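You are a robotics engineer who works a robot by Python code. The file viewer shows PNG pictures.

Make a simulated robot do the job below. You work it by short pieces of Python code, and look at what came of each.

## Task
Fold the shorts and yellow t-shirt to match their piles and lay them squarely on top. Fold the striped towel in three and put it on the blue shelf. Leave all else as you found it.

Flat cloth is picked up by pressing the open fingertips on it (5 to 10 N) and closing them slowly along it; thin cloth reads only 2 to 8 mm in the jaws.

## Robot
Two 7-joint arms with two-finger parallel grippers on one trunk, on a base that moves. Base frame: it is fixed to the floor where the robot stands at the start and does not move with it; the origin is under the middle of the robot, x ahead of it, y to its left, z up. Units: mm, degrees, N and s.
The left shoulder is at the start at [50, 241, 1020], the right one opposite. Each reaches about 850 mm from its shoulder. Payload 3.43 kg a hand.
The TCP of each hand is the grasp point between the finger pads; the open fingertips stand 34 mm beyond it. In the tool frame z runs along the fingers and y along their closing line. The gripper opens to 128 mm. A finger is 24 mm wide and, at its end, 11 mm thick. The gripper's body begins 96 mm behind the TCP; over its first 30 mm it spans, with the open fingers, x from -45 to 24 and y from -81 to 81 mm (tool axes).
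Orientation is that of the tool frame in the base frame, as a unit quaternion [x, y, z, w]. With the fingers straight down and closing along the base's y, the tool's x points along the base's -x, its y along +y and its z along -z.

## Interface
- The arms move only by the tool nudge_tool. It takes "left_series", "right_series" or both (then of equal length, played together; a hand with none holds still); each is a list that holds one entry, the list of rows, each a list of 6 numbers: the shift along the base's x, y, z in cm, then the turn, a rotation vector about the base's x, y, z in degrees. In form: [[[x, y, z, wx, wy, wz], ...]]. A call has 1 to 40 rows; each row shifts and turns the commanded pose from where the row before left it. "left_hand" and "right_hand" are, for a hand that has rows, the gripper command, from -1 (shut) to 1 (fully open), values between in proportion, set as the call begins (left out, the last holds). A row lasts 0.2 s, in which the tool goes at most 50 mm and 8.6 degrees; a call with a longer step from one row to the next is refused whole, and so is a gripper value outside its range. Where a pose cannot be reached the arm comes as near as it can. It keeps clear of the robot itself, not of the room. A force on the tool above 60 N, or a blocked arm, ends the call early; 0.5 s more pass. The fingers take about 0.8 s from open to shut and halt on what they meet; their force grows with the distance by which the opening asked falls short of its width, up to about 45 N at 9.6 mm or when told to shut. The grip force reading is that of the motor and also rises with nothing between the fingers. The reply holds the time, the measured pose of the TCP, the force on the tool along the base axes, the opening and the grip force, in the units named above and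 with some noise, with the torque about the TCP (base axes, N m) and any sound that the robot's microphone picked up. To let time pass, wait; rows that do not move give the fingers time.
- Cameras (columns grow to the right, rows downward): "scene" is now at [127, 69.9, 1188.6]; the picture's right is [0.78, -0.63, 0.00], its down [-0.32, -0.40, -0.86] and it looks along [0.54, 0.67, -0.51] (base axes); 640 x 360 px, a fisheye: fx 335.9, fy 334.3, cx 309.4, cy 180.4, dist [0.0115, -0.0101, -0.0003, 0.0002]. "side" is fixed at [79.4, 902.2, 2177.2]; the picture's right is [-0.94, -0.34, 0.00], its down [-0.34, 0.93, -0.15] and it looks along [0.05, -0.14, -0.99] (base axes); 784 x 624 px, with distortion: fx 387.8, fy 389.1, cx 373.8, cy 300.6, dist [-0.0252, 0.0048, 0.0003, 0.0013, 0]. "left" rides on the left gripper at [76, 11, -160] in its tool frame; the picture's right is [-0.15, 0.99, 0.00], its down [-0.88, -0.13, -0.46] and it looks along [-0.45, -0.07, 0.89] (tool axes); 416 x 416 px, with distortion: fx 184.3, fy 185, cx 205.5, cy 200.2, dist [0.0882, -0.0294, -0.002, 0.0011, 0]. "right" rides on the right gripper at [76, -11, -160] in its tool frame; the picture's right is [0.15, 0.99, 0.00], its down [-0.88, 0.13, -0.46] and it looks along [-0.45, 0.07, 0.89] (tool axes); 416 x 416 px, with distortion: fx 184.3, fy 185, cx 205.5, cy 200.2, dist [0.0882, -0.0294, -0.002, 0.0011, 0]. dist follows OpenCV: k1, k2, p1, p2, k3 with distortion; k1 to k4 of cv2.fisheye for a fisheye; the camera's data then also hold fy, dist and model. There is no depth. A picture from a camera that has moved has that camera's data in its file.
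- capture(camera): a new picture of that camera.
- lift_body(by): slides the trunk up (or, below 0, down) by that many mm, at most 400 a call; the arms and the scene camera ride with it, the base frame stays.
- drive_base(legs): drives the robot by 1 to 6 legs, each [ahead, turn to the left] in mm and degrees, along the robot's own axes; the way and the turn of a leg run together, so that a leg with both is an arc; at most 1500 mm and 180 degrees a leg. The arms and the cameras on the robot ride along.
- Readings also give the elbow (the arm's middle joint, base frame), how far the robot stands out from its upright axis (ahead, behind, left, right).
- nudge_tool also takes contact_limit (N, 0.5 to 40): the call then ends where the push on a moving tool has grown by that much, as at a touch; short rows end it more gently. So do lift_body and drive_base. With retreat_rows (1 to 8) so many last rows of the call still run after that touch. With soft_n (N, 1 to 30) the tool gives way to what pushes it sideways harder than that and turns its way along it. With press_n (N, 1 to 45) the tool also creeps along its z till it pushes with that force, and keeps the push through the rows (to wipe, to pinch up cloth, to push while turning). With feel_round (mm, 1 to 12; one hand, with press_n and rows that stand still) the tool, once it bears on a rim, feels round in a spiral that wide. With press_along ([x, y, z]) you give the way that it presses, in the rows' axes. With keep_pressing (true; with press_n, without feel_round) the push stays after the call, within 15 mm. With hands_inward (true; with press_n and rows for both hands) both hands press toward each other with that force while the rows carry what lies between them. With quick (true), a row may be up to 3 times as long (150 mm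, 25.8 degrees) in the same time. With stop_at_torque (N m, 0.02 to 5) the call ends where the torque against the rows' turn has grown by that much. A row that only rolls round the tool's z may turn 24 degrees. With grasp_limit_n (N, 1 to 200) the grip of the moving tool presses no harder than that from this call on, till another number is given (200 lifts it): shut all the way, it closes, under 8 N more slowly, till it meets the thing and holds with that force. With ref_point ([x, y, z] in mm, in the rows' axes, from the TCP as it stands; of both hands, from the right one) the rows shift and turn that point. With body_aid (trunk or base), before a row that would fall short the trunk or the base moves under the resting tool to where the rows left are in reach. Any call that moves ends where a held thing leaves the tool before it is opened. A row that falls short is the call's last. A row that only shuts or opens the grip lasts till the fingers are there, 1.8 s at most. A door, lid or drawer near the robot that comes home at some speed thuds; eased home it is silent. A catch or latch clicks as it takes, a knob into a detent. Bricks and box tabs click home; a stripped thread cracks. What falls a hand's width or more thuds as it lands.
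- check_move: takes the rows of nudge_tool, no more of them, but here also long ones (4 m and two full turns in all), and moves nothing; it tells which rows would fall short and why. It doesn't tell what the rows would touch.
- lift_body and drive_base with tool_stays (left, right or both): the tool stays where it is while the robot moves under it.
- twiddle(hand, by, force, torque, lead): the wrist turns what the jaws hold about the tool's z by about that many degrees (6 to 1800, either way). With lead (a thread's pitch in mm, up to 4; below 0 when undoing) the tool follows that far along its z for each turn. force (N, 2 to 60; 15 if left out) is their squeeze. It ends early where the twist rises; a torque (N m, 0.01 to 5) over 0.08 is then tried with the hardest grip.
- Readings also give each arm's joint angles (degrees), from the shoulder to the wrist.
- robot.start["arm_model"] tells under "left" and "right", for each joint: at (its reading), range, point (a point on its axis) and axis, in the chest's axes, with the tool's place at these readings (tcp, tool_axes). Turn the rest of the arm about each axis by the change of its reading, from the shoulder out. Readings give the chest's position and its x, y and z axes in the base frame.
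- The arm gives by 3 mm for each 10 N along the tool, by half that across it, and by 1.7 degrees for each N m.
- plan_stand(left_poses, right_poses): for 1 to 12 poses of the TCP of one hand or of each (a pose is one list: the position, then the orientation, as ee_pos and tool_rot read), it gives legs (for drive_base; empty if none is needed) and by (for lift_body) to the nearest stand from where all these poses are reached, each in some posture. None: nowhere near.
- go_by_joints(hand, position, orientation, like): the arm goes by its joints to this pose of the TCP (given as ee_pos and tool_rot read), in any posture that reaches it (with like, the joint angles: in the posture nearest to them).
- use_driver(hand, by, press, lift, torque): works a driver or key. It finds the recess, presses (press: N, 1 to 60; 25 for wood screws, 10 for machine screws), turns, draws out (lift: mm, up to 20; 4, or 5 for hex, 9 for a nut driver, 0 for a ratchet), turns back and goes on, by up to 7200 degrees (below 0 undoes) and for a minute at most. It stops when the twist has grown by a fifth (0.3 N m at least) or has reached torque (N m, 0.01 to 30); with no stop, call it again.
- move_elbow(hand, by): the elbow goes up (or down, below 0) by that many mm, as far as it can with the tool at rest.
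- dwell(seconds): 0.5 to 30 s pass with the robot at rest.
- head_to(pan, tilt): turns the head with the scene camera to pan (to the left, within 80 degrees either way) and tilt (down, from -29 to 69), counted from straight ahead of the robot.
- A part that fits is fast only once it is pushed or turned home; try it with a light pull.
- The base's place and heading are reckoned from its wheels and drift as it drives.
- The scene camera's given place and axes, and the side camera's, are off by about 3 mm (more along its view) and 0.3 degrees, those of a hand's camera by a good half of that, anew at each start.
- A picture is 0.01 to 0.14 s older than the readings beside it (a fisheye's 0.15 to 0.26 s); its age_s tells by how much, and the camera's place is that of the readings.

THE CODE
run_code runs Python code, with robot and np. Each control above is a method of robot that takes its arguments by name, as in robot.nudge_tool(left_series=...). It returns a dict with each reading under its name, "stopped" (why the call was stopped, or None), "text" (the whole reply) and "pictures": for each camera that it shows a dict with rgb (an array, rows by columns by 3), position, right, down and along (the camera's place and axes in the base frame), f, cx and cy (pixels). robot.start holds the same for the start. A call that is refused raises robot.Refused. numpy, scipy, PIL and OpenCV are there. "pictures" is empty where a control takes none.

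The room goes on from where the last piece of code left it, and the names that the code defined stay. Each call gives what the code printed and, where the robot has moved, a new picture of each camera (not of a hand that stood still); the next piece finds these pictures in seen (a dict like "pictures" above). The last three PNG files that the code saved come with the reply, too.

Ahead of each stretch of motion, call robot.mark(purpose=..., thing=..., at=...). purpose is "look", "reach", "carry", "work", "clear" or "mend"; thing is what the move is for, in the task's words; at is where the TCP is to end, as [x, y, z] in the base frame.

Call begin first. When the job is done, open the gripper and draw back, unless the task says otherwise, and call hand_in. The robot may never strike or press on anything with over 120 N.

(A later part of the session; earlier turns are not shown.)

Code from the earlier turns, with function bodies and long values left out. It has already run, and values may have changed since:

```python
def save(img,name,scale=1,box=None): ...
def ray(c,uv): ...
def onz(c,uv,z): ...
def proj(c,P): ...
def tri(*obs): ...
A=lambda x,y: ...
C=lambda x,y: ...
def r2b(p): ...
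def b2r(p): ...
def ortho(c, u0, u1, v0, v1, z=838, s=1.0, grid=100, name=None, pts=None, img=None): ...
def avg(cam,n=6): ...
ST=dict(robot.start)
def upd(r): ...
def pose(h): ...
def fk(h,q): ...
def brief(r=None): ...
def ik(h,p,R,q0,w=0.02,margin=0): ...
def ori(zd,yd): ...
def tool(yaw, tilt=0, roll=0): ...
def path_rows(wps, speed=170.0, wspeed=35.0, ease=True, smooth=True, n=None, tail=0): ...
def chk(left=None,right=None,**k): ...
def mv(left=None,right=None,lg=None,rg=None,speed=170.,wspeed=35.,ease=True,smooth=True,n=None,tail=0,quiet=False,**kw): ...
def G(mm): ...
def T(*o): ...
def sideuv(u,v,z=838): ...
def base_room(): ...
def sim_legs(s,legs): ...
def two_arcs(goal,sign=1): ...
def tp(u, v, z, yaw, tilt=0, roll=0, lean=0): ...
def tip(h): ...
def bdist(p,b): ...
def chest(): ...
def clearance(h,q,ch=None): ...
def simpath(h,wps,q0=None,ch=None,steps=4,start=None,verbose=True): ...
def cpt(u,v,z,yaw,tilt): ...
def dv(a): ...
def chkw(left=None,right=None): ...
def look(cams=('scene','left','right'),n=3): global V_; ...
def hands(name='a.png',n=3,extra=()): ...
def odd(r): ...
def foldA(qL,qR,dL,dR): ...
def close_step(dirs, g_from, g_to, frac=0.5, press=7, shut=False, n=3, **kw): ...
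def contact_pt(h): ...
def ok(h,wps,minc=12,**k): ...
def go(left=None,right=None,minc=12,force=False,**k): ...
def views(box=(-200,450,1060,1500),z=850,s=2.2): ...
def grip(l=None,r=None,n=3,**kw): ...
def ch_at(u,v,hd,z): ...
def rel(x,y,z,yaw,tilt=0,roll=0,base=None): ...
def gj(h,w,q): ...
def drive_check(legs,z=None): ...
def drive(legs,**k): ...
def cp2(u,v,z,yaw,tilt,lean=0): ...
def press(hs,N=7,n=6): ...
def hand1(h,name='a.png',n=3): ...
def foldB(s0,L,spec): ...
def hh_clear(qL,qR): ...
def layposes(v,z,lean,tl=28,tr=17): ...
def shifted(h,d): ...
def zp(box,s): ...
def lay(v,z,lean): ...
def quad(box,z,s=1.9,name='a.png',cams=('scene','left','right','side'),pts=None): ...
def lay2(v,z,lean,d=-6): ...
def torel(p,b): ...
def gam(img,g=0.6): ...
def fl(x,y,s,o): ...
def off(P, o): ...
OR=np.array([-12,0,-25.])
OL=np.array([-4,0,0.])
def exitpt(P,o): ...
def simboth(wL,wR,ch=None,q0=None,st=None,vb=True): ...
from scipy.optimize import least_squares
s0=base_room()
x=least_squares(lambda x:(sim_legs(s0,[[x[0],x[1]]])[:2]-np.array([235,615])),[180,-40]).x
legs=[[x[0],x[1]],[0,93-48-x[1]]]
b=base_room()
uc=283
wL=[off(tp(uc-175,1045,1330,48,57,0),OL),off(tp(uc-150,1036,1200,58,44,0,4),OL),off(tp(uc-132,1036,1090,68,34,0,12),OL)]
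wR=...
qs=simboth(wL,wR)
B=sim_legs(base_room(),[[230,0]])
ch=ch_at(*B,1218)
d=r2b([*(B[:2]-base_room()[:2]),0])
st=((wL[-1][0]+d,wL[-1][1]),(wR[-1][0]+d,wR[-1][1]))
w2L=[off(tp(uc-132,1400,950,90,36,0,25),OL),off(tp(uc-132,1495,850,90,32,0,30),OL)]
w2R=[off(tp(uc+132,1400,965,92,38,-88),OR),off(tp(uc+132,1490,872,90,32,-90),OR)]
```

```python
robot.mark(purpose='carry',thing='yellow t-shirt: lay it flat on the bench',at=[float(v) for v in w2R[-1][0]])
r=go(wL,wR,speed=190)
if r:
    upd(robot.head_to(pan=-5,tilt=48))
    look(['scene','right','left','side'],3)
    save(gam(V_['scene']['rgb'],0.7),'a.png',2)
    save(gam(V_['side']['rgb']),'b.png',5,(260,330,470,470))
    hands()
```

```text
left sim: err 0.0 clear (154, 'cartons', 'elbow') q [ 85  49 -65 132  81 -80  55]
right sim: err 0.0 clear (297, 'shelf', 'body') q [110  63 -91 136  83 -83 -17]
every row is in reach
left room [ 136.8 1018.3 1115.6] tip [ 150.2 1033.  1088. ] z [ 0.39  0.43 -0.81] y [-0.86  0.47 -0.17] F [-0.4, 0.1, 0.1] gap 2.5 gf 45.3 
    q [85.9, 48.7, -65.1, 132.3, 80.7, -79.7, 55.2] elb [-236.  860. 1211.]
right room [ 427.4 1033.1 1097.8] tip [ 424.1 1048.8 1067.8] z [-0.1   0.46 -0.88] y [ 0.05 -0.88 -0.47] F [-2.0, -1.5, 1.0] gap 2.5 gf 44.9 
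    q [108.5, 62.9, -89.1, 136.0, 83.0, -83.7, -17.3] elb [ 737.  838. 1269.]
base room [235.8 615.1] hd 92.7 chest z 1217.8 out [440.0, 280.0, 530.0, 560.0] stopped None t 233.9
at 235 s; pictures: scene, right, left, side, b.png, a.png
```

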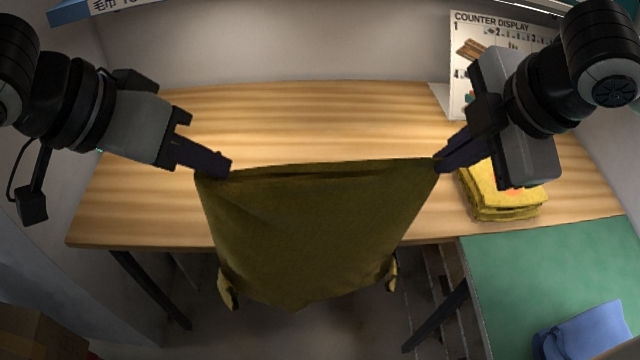

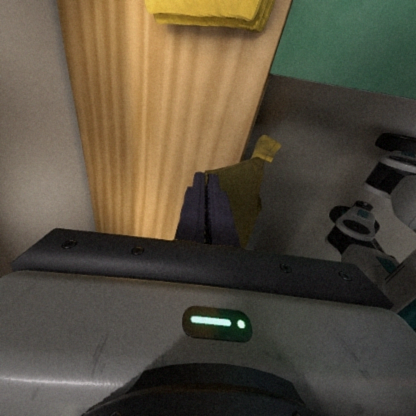

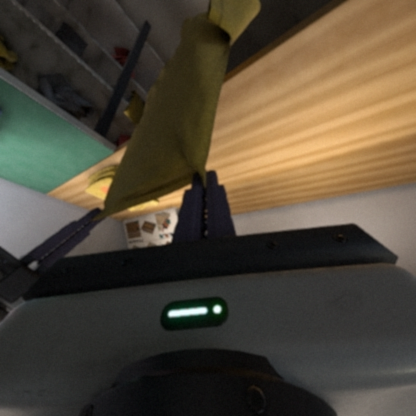

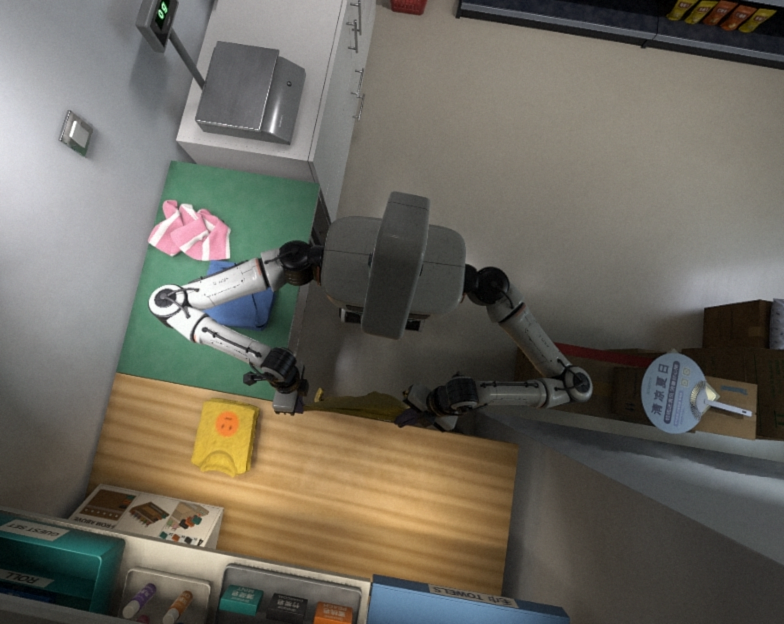

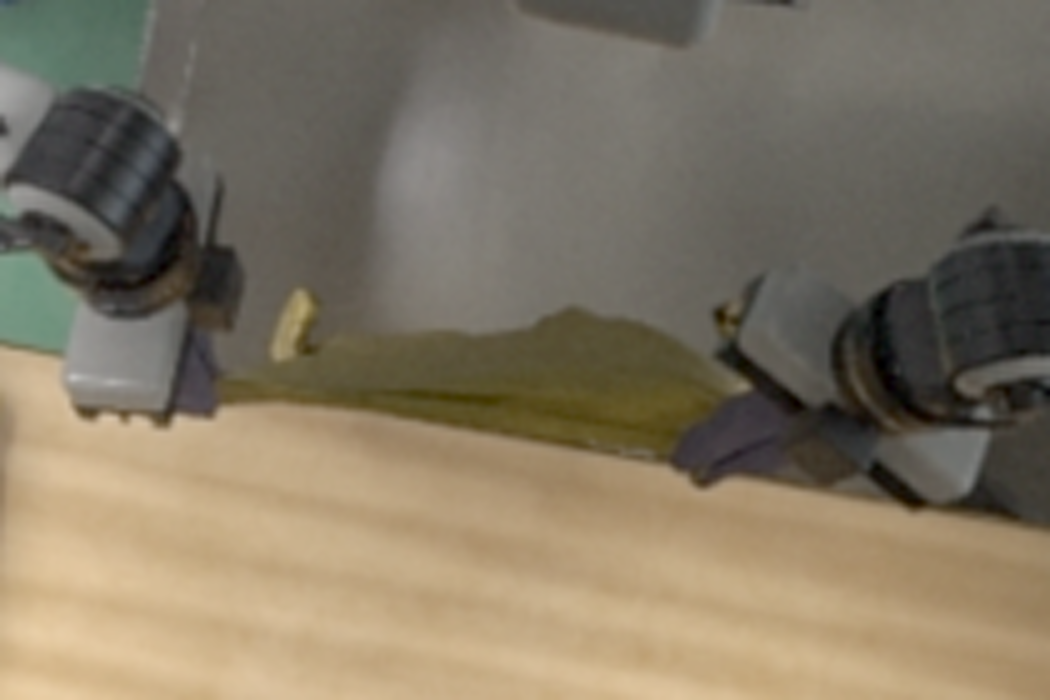

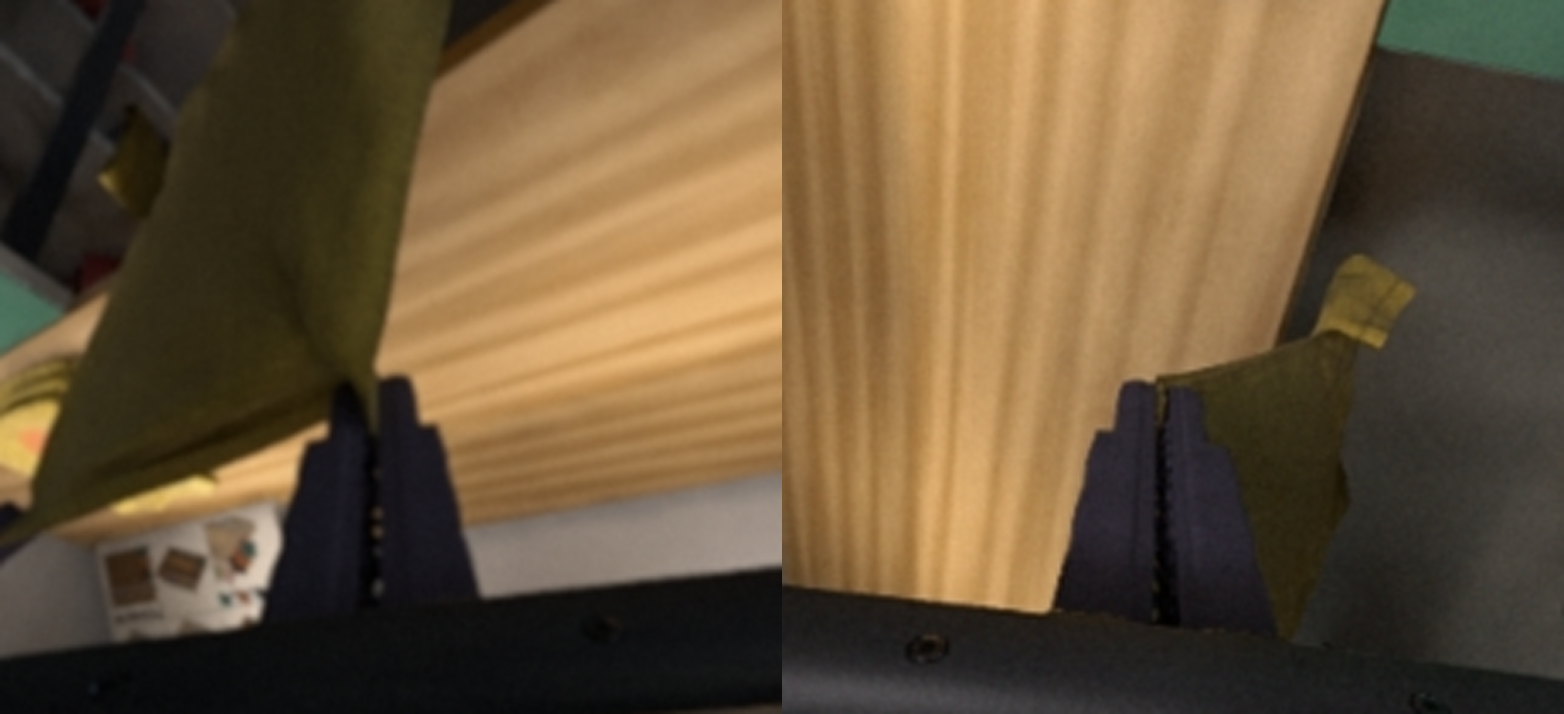

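```python
r=drive([[228,0]])
if r:
    w2L=[off(tp(uc-133,1340,1010,82,36,0,20),OL),off(tp(uc-133,1420,925,88,35,0,27),OL),off(tp(uc-133,1497,872,90,32,0,30),OL)]
    w2R=[off(tp(uc+133,1338,1015,97,34,-86),OR),off(tp(uc+133,1416,938,93,36,-88),OR),off(tp(uc+133,1490,888,90,34,-90),OR)]
    r=go(w2L,w2R,speed=130)
    look(['scene','right','left','side'],4)
    save(gam(V_['scene']['rgb'],0.8),'a.png',2)
    o=ortho(V_['scene'],-50,620,1020,1560,z=845,s=1.6,grid=50,name='b.png')
```

```text
drive to [225. 843.  93.] arms (36, 'lwall', 'elbow', 'left') body 26
left room [ 125.4 1245.9 1115.5] tip [ 138.8 1260.5 1087.9] z [ 0.39  0.43 -0.81] y [-0.86  0.47 -0.17] F [0.1, 1.6, -0.9] gap 2.5 gf 44.7 
    q [85.9, 48.7, -65.1, 132.4, 80.7, -79.7, 55.2] elb [-247. 1087. 1211.]
right room [ 416.2 1261.1 1097.7] tip [ 412.8 1276.8 1067.7] z [-0.1   0.46 -0.88] y [ 0.05 -0.88 -0.47] F [-2.3, -0.1, 2.1] gap 2.5 gf 45.2 
    q [108.5, 62.9, -89.1, 136.0, 83.0, -83.7, -17.3] elb [ 725. 1066. 1269.]
base room [226.5 838.8] hd 92.8 chest z 1217.7 out [440.0, 280.0, 530.0, 560.0] stopped None t 237.2
left sim: err 0.0 clear (40, 'lwall', 'elbow') q [ 63  29 -73  73  75 -44  27]
right sim: err 0.0 clear (39, 'shelf', 'body') q [  83   40 -103   87   53  -54  -24]
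every row is in reach
left room [ 133.4 1477.5  894.7] tip [ 150.3 1493.3  869.8] z [ 0.5   0.46 -0.73] y [-0.87  0.26 -0.42] F [-0.6, 0.9, -0.3] gap 2.5 gf 45.1 
    q [63.2, 28.9, -73.8, 73.8, 74.2, -43.4, 27.7] elb [-161. 1126. 1097.]
right room [ 428.2 1484.9  895.5] tip [ 428.1 1503.9  867.3] z [-0.    0.56 -0.83] y [-0.   -0.83 -0.56] F [-0.1, -2.3, 1.0] gap 2.5 gf 45.2 
    q [82.4, 40.1, -102.1, 87.2, 52.4, -54.5, -23.8] elb [ 639. 1158. 1182.]
base room [226.4 839.3] hd 92.8 chest z 1218.7 out [670.0, 280.0, 440.0, 490.0] stopped None t 241.2
at 241 s; pictures: scene, right, left, side, a.png, b.png
```

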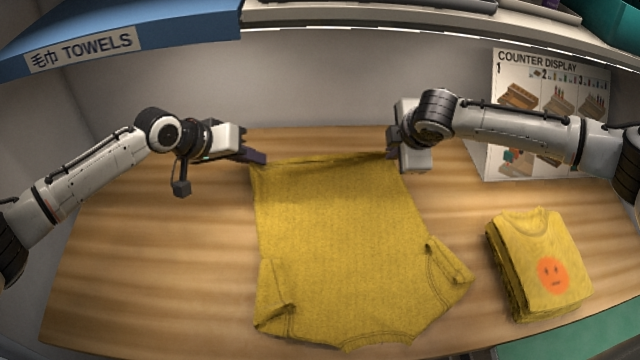

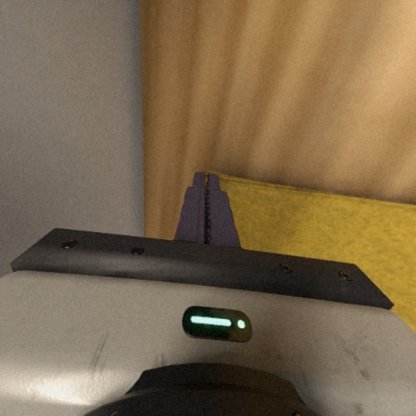

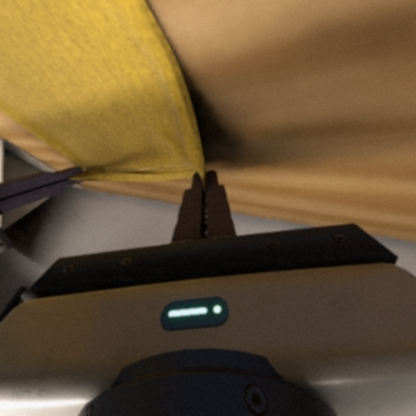

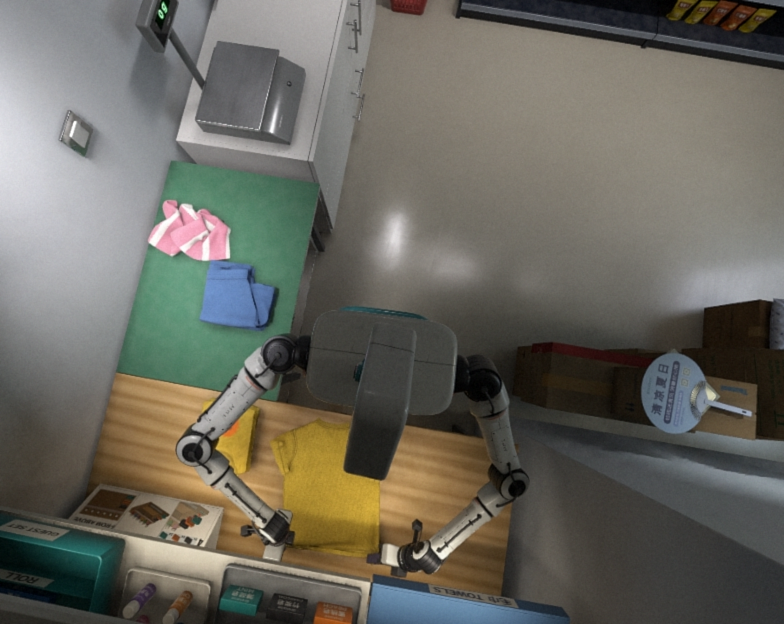

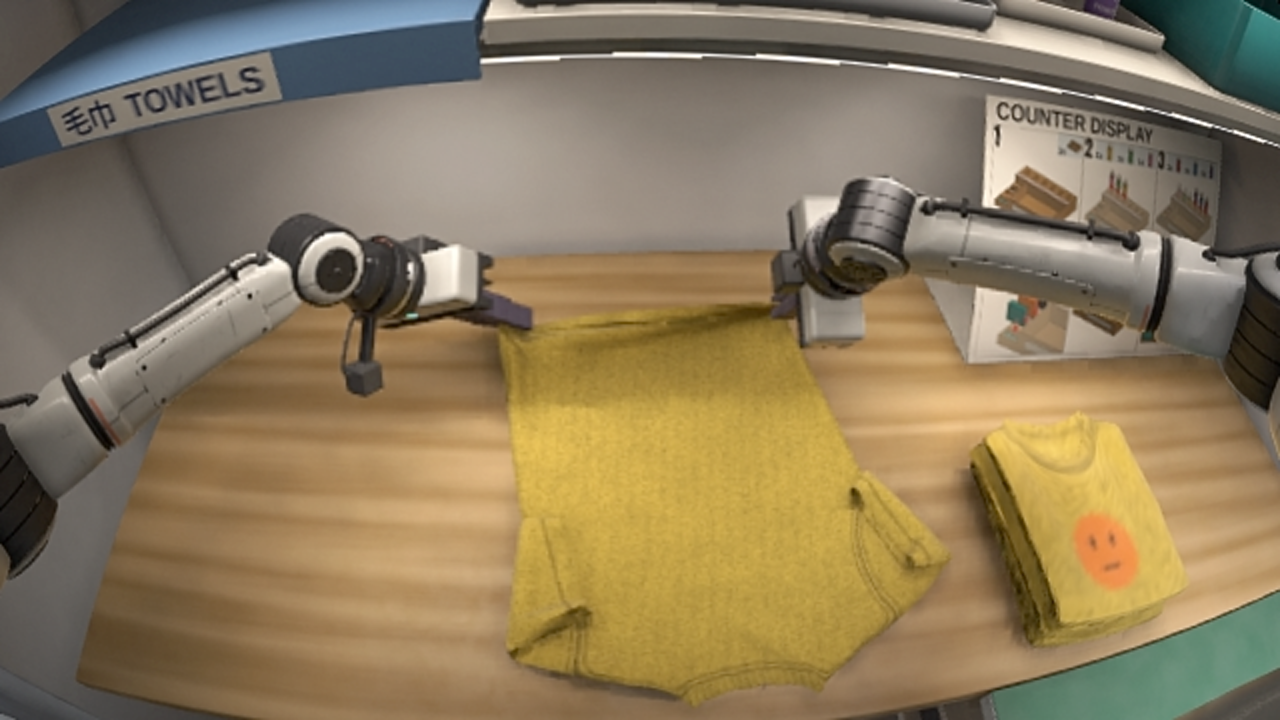

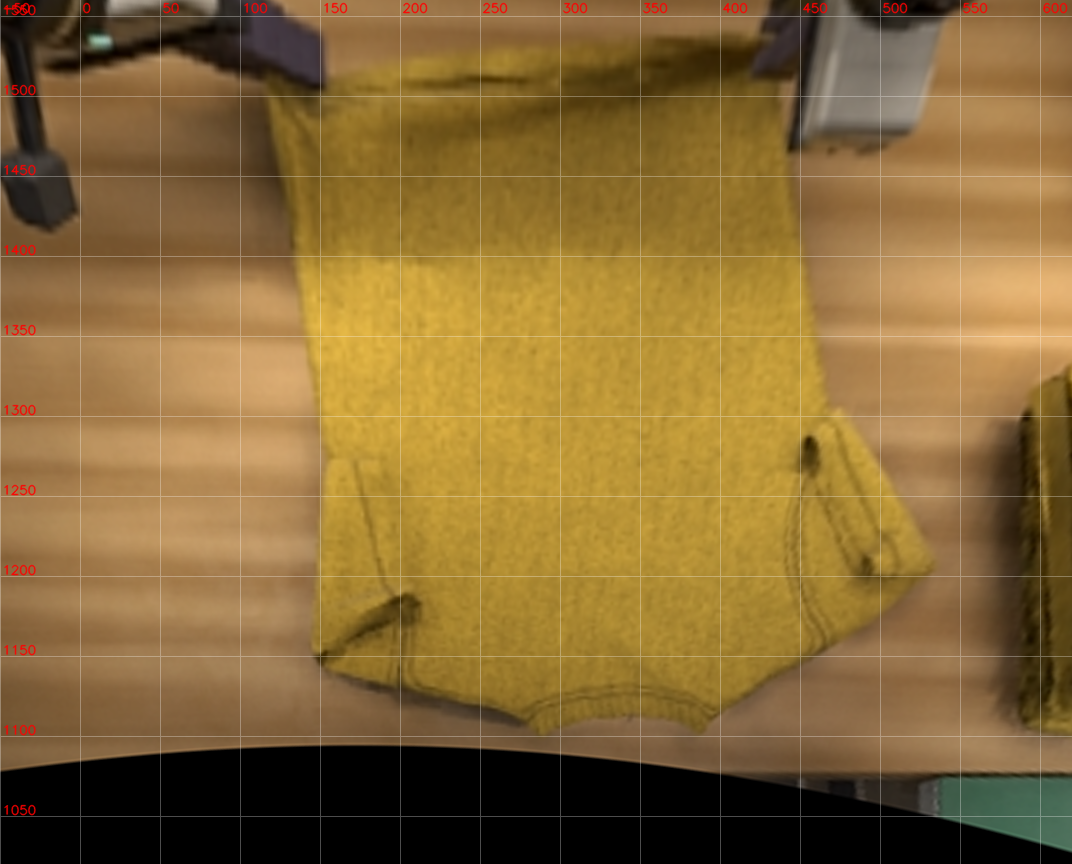

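```python
wl=[off(tp(163,1506,862,92,32,0,32),OL),off(tp(172,1510,852,95,32,0,34),OL)]
wr=[off(tp(428,1503,884,93,32,-90),OR),off(tp(438,1512,878,95,30,-90),OR)]
_=simboth(wl,wr)
r=go(wl,wr,speed=70,tail=1)
upd(robot.head_to(pan=-8,tilt=56))
look(['scene','right','left','side'],6)
o=ortho(V_['scene'],50,800,1050,1600,z=845,s=1.6,grid=50,name='a.png')
o=ortho(V_['side'],50,800,1050,1600,z=845,s=1.6,grid=50,name='b.png')
```

```text
left q [ 62  26 -73  69  75 -41  26] err 0.0 elb [-146. 1131. 1090.] (61, 'bench', 'body')
right q [  83   40 -102   81   59  -51  -34] err 0.0 elb [ 637. 1159. 1182.] (48, 'shelf', 'wrist')
   hh 226.0 dist 266
left q [ 61  24 -73  68  74 -39  28] err 0.0 elb [-138. 1131. 1083.] (47, 'bench', 'body')
right q [  82   39 -102   76   65  -50  -43] err 0.0 elb [ 633. 1162. 1180.] (44, 'shelf', 'fore')
   hh 230.0 dist 267
left sim: err 0.0 clear (47, 'bench', 'body') q [ 61  24 -73  68  74 -39  28]
right sim: err 0.0 clear (44, 'shelf', 'fore') q [  82   39 -101   76   65  -50  -43]
every row is in reach
left room [ 153.6 1490.6  875.8] tip [ 171.3 1507.   851.9] z [ 0.52  0.48 -0.7 ] y [-0.85  0.22 -0.47] F [-3.7, -1.4, 3.1] gap 2.5 gf 44.4 
    q [61.9, 24.5, -74.5, 67.5, 75.4, -38.6, 27.9] elb [-139. 1133. 1086.]
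right room [ 450.6 1508.   885.7] tip [ 449.  1525.   856.3] z [-0.05  0.5  -0.87] y [ 0.08 -0.86 -0.5 ] F [-2.4, -0.3, 1.4] gap 2.5 gf 45.3 
    q [82.1, 39.1, -101.3, 76.3, 65.5, -49.7, -43.2] elb [ 634. 1161. 1179.]
base room [226.4 839.3] hd 92.8 chest z 1217.7 out [680.0, 280.0, 420.0, 490.0] stopped None t 243.3
at 244 s; pictures: scene, right, left, side, a.png, b.png
```

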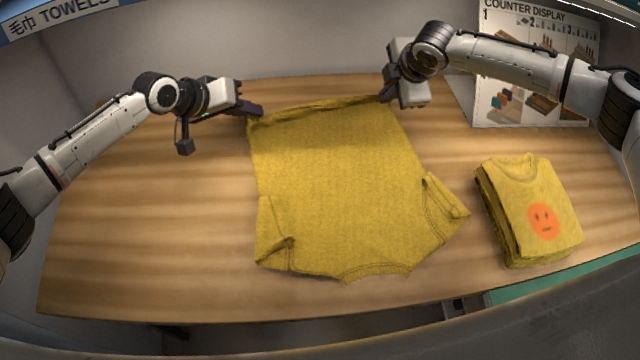

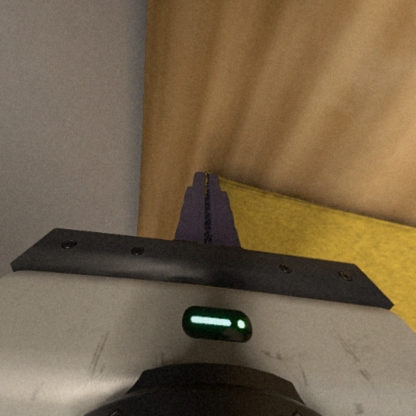

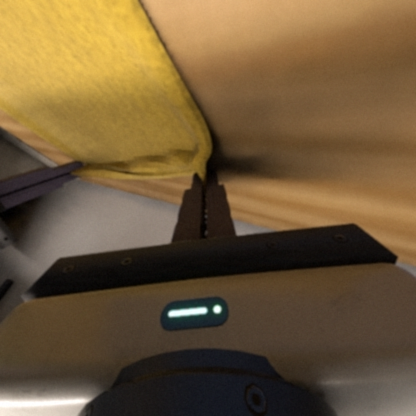

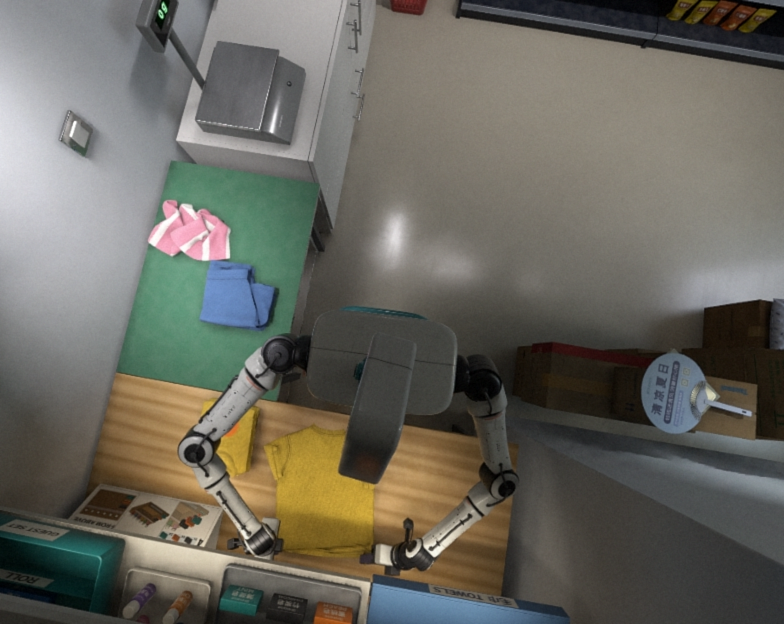

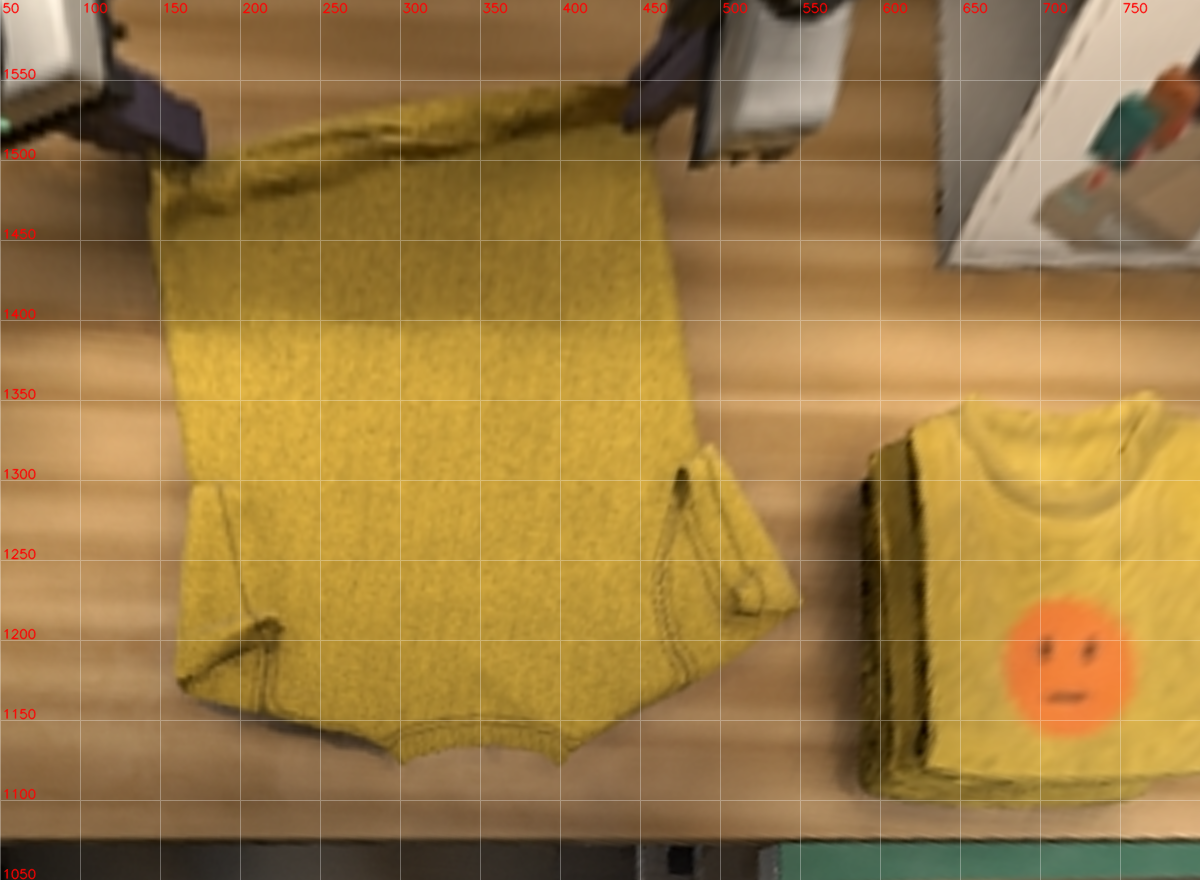

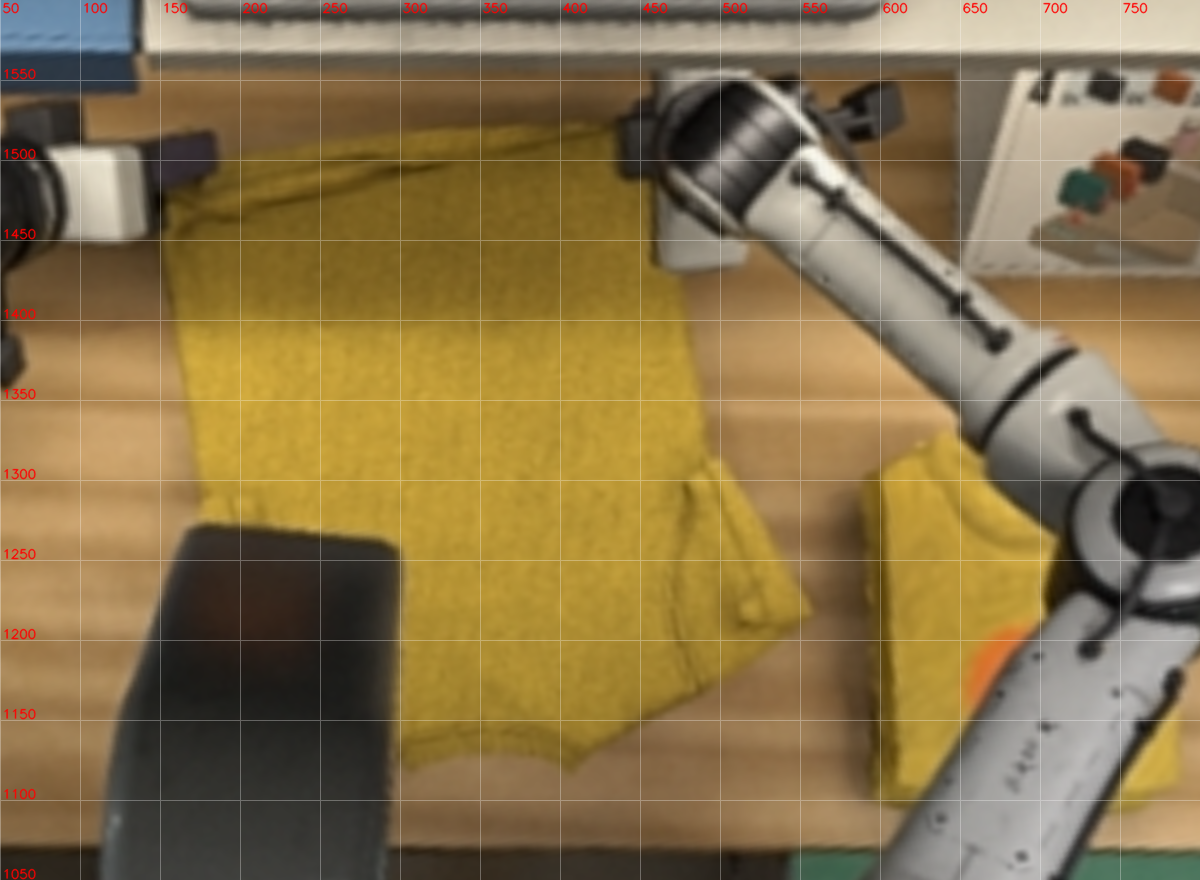

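```python
robot.mark(purpose='clear',thing='yellow t-shirt',at=[float(v) for v in tp(450,1540,900,95,34,-90)[0]])
grip(r=18,n=3)
r=go(None,[tp(448,1545,858,95,31,-90),tp(447,1562,862,95,33,-90),tp(452,1555,895,95,38,-85)],speed=90)
look(['scene','right','left','side'],6)
save(gam(V_['scene']['rgb'],0.8),'a.png',6,(230,70,430,150))
o=ortho(V_['side'],100,550,1400,1580,z=845,s=2.6,grid=50,name='b.png')
hands()
```

```text
right sim: err 0.0 clear (32, 'shelf', 'wrist') q [ 83  41 -99  78  58 -47 -34]
every row is in reach
left room [ 153.6 1490.6  875.8] tip [ 171.3 1507.   851.9] z [ 0.52  0.48 -0.7 ] y [-0.85  0.22 -0.47] F [-3.7, -1.4, 3.3] gap 2.5 gf 45.2 
    q [62.1, 24.6, -74.5, 67.9, 75.3, -38.9, 28.1] elb [-140. 1133. 1084.]
right room [ 453.3 1534.4  921.9] tip [ 451.4 1555.2  895.1] z [-0.05  0.61 -0.79] y [-0.02 -0.79 -0.61] F [-1.0, 0.0, 1.2] gap 17.6 gf 0.1 
    q [84.3, 40.5, -100.8, 78.1, 58.9, -46.6, -33.7] elb [ 640. 1158. 1186.]
base room [226.4 839.3] hd 92.8 chest z 1215.0 out [720.0, 280.0, 420.0, 490.0] stopped None t 247.1
at 247 s; pictures: scene, right, side, b.png, a.png
```

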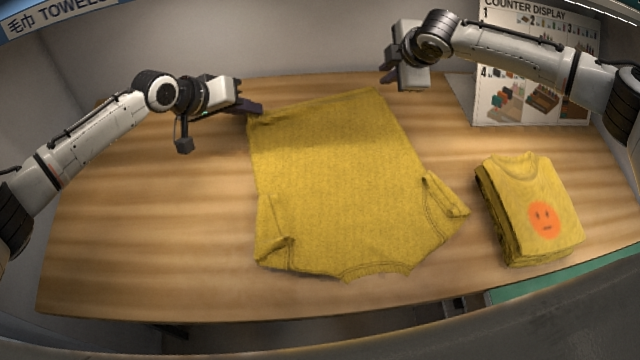

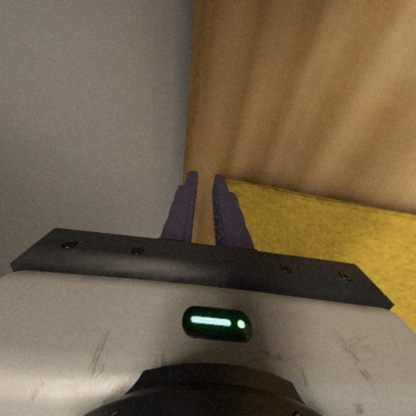

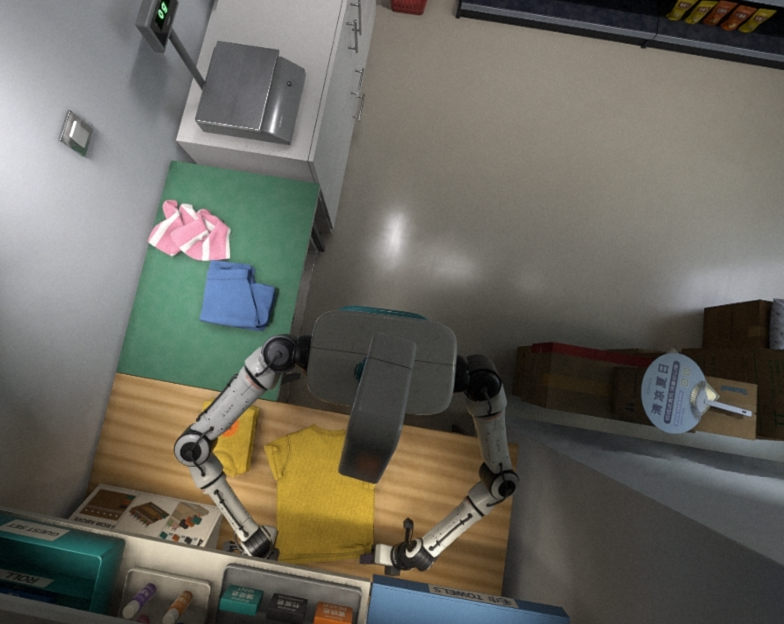

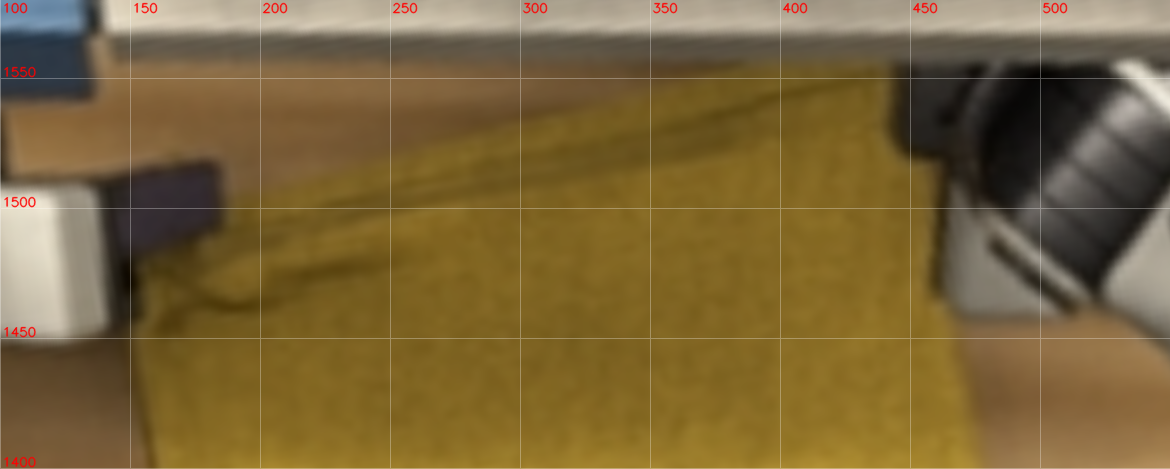

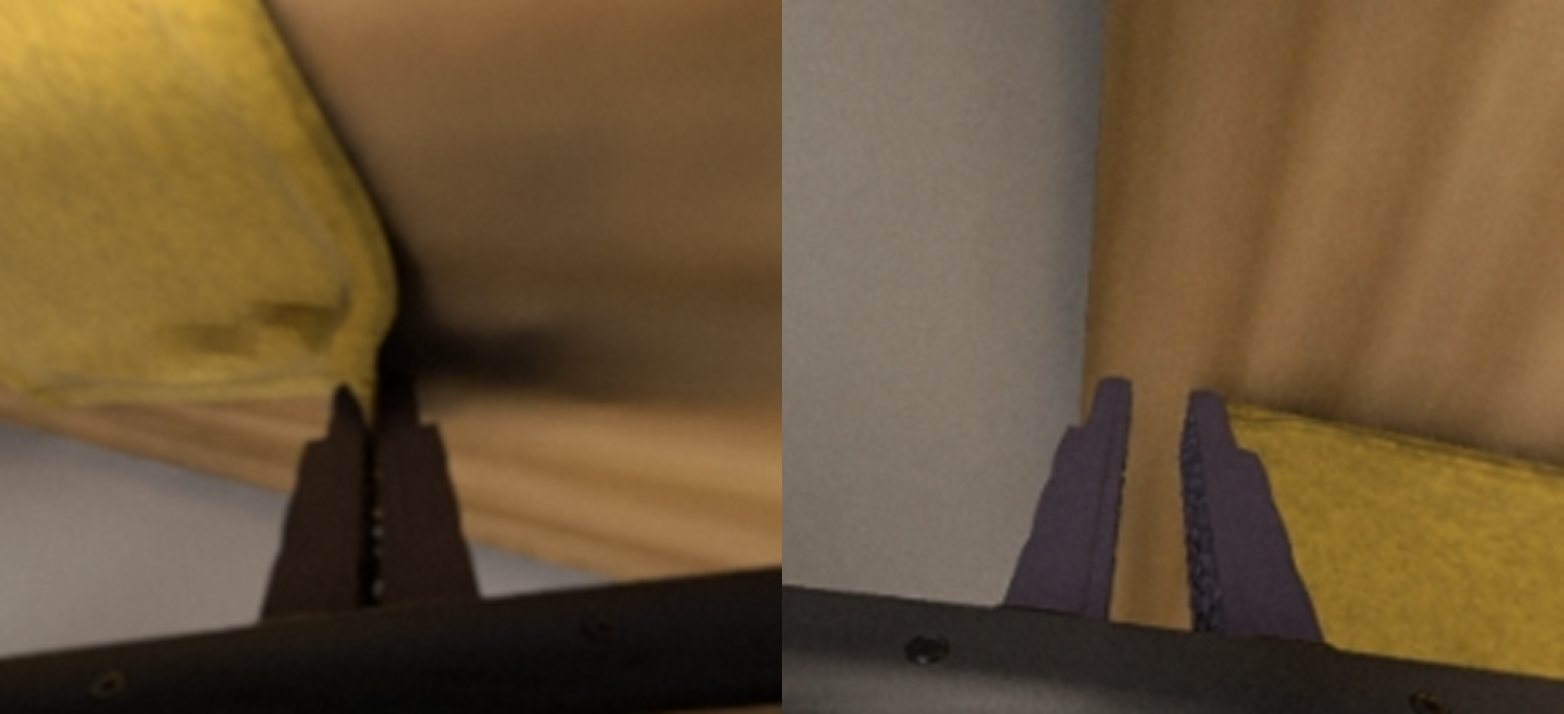

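```python
look(['scene','side'],8)
o=ortho(V_['scene'],110,600,1090,1600,z=843,s=2.2,grid=50,name='a.png')
o=ortho(V_['scene'],560,820,1070,1350,z=893,s=3.6,grid=20,name='b.png')
save(gam(V_['scene']['rgb'],0.8),'c.png',9,(235,180,335,290))
```

```text
at 247 s; pictures: a.png, b.png, c.png
```

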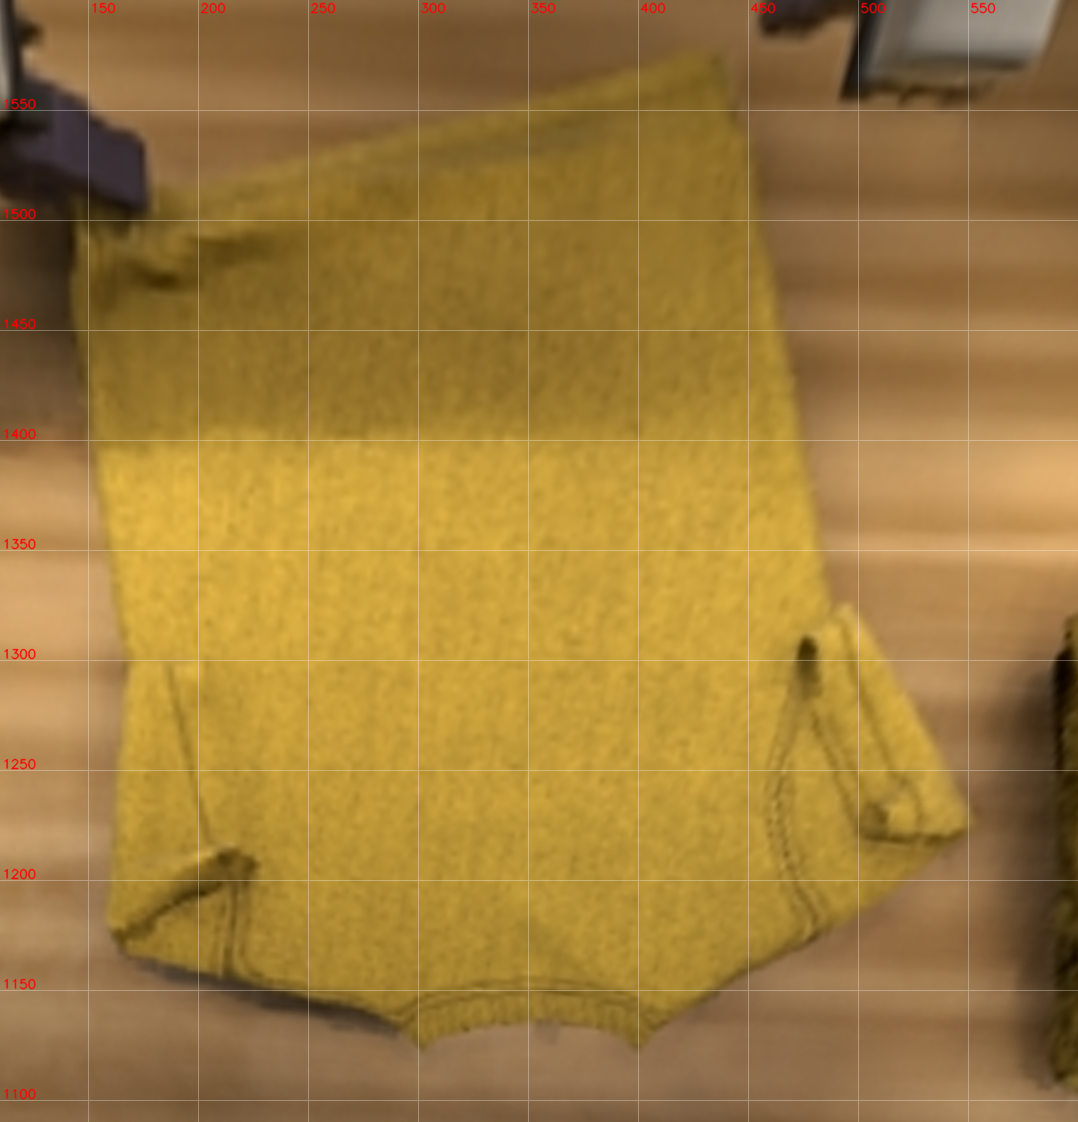

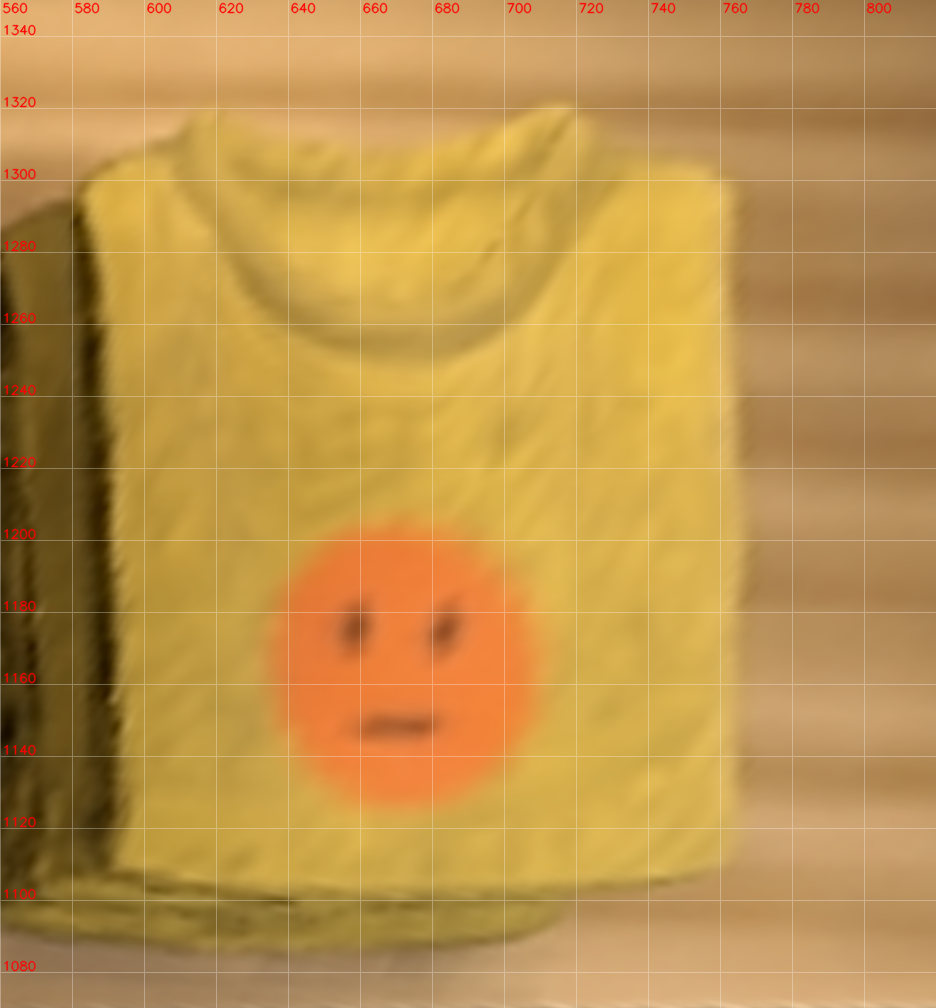

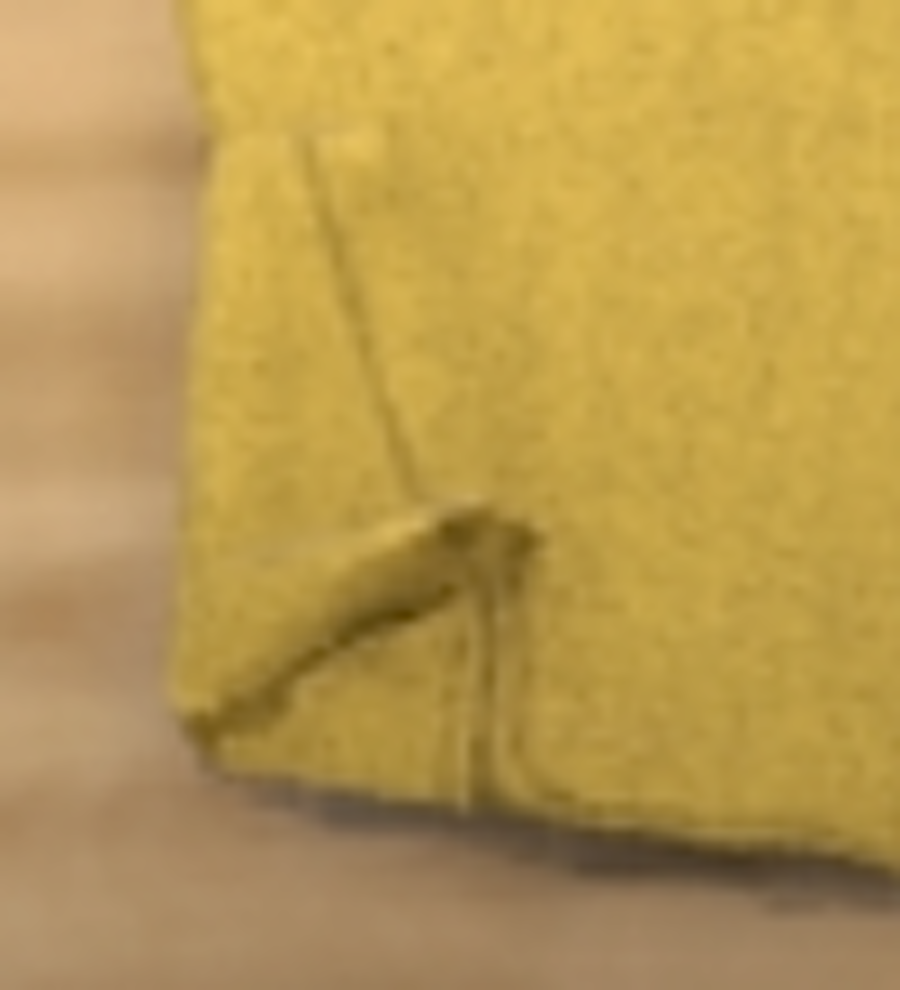

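```python
w=[tp(410,1440,915,96,34,-62),tp(320,1300,925,97,18,-28),tp(232,1215,905,98,4,0)]
robot.mark(purpose='reach',thing='yellow t-shirt left sleeve',at=[float(v) for v in tp(215,1215,848,98,4,0)[0]])
q=simpath('right',w); print(hh_clear(np.array(ST['left_joint angles']),q))
r=go(None,w,speed=210,wspeed=42,rg=G(44))
if r:
    look(['scene','right','left'],6)
    save(gam(V_['right']['rgb'][::-1,::-1],0.8),'a.png',5,(110,170,310,350))
    o=ortho(V_['right'],120,320,1130,1330,z=848,s=5,grid=20,name='b.png')
    save(gam(V_['left']['rgb'][::-1,::-1],0.8),'c.png',2.4)
```

```text
right q [ 84  49 -97 106  52 -63   3] err 0.0 elb [ 675. 1130. 1191.] (19, 'shelf', 'wrist')
right q [ 84  38 -89 119  66 -86  50] err 0.0 elb [ 626. 1167. 1186.] (43, 'shelf', 'wrist')
right q [ 79  19 -86 112  76 -94  86] err 0.0 elb [ 535. 1200. 1158.] (91, 'shelf', 'wrist')
128.0
right sim: err 0.0 clear (20, 'shelf', 'wrist') q [ 79  19 -86 112  76 -94  86]
every row is in reach
left room [ 153.7 1490.6  875.8] tip [ 171.4 1507.   851.9] z [ 0.52  0.48 -0.7 ] y [-0.85  0.22 -0.47] F [-4.0, -1.1, 3.5] gap 2.5 gf 45.1 
    q [61.9, 24.5, -74.5, 67.6, 75.3, -38.7, 27.9] elb [-139. 1133. 1086.]
right room [ 232.6 1212.3  938.4] tip [ 232.1 1214.7  904.5] z [-0.01  0.07 -1.  ] y [-0.99 -0.14  0.  ] F [0.1, 0.2, 1.1] gap 43.6 gf 0.2 
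    q [77.7, 19.3, -85.9, 111.7, 75.1, -93.9, 85.9] elb [ 536. 1199. 1155.]
base room [226.4 839.3] hd 92.8 chest z 1217.4 out [680.0, 280.0, 420.0, 380.0] stopped None t 250.2
at 250 s; pictures: scene, right, side, a.png, b.png, c.png
```

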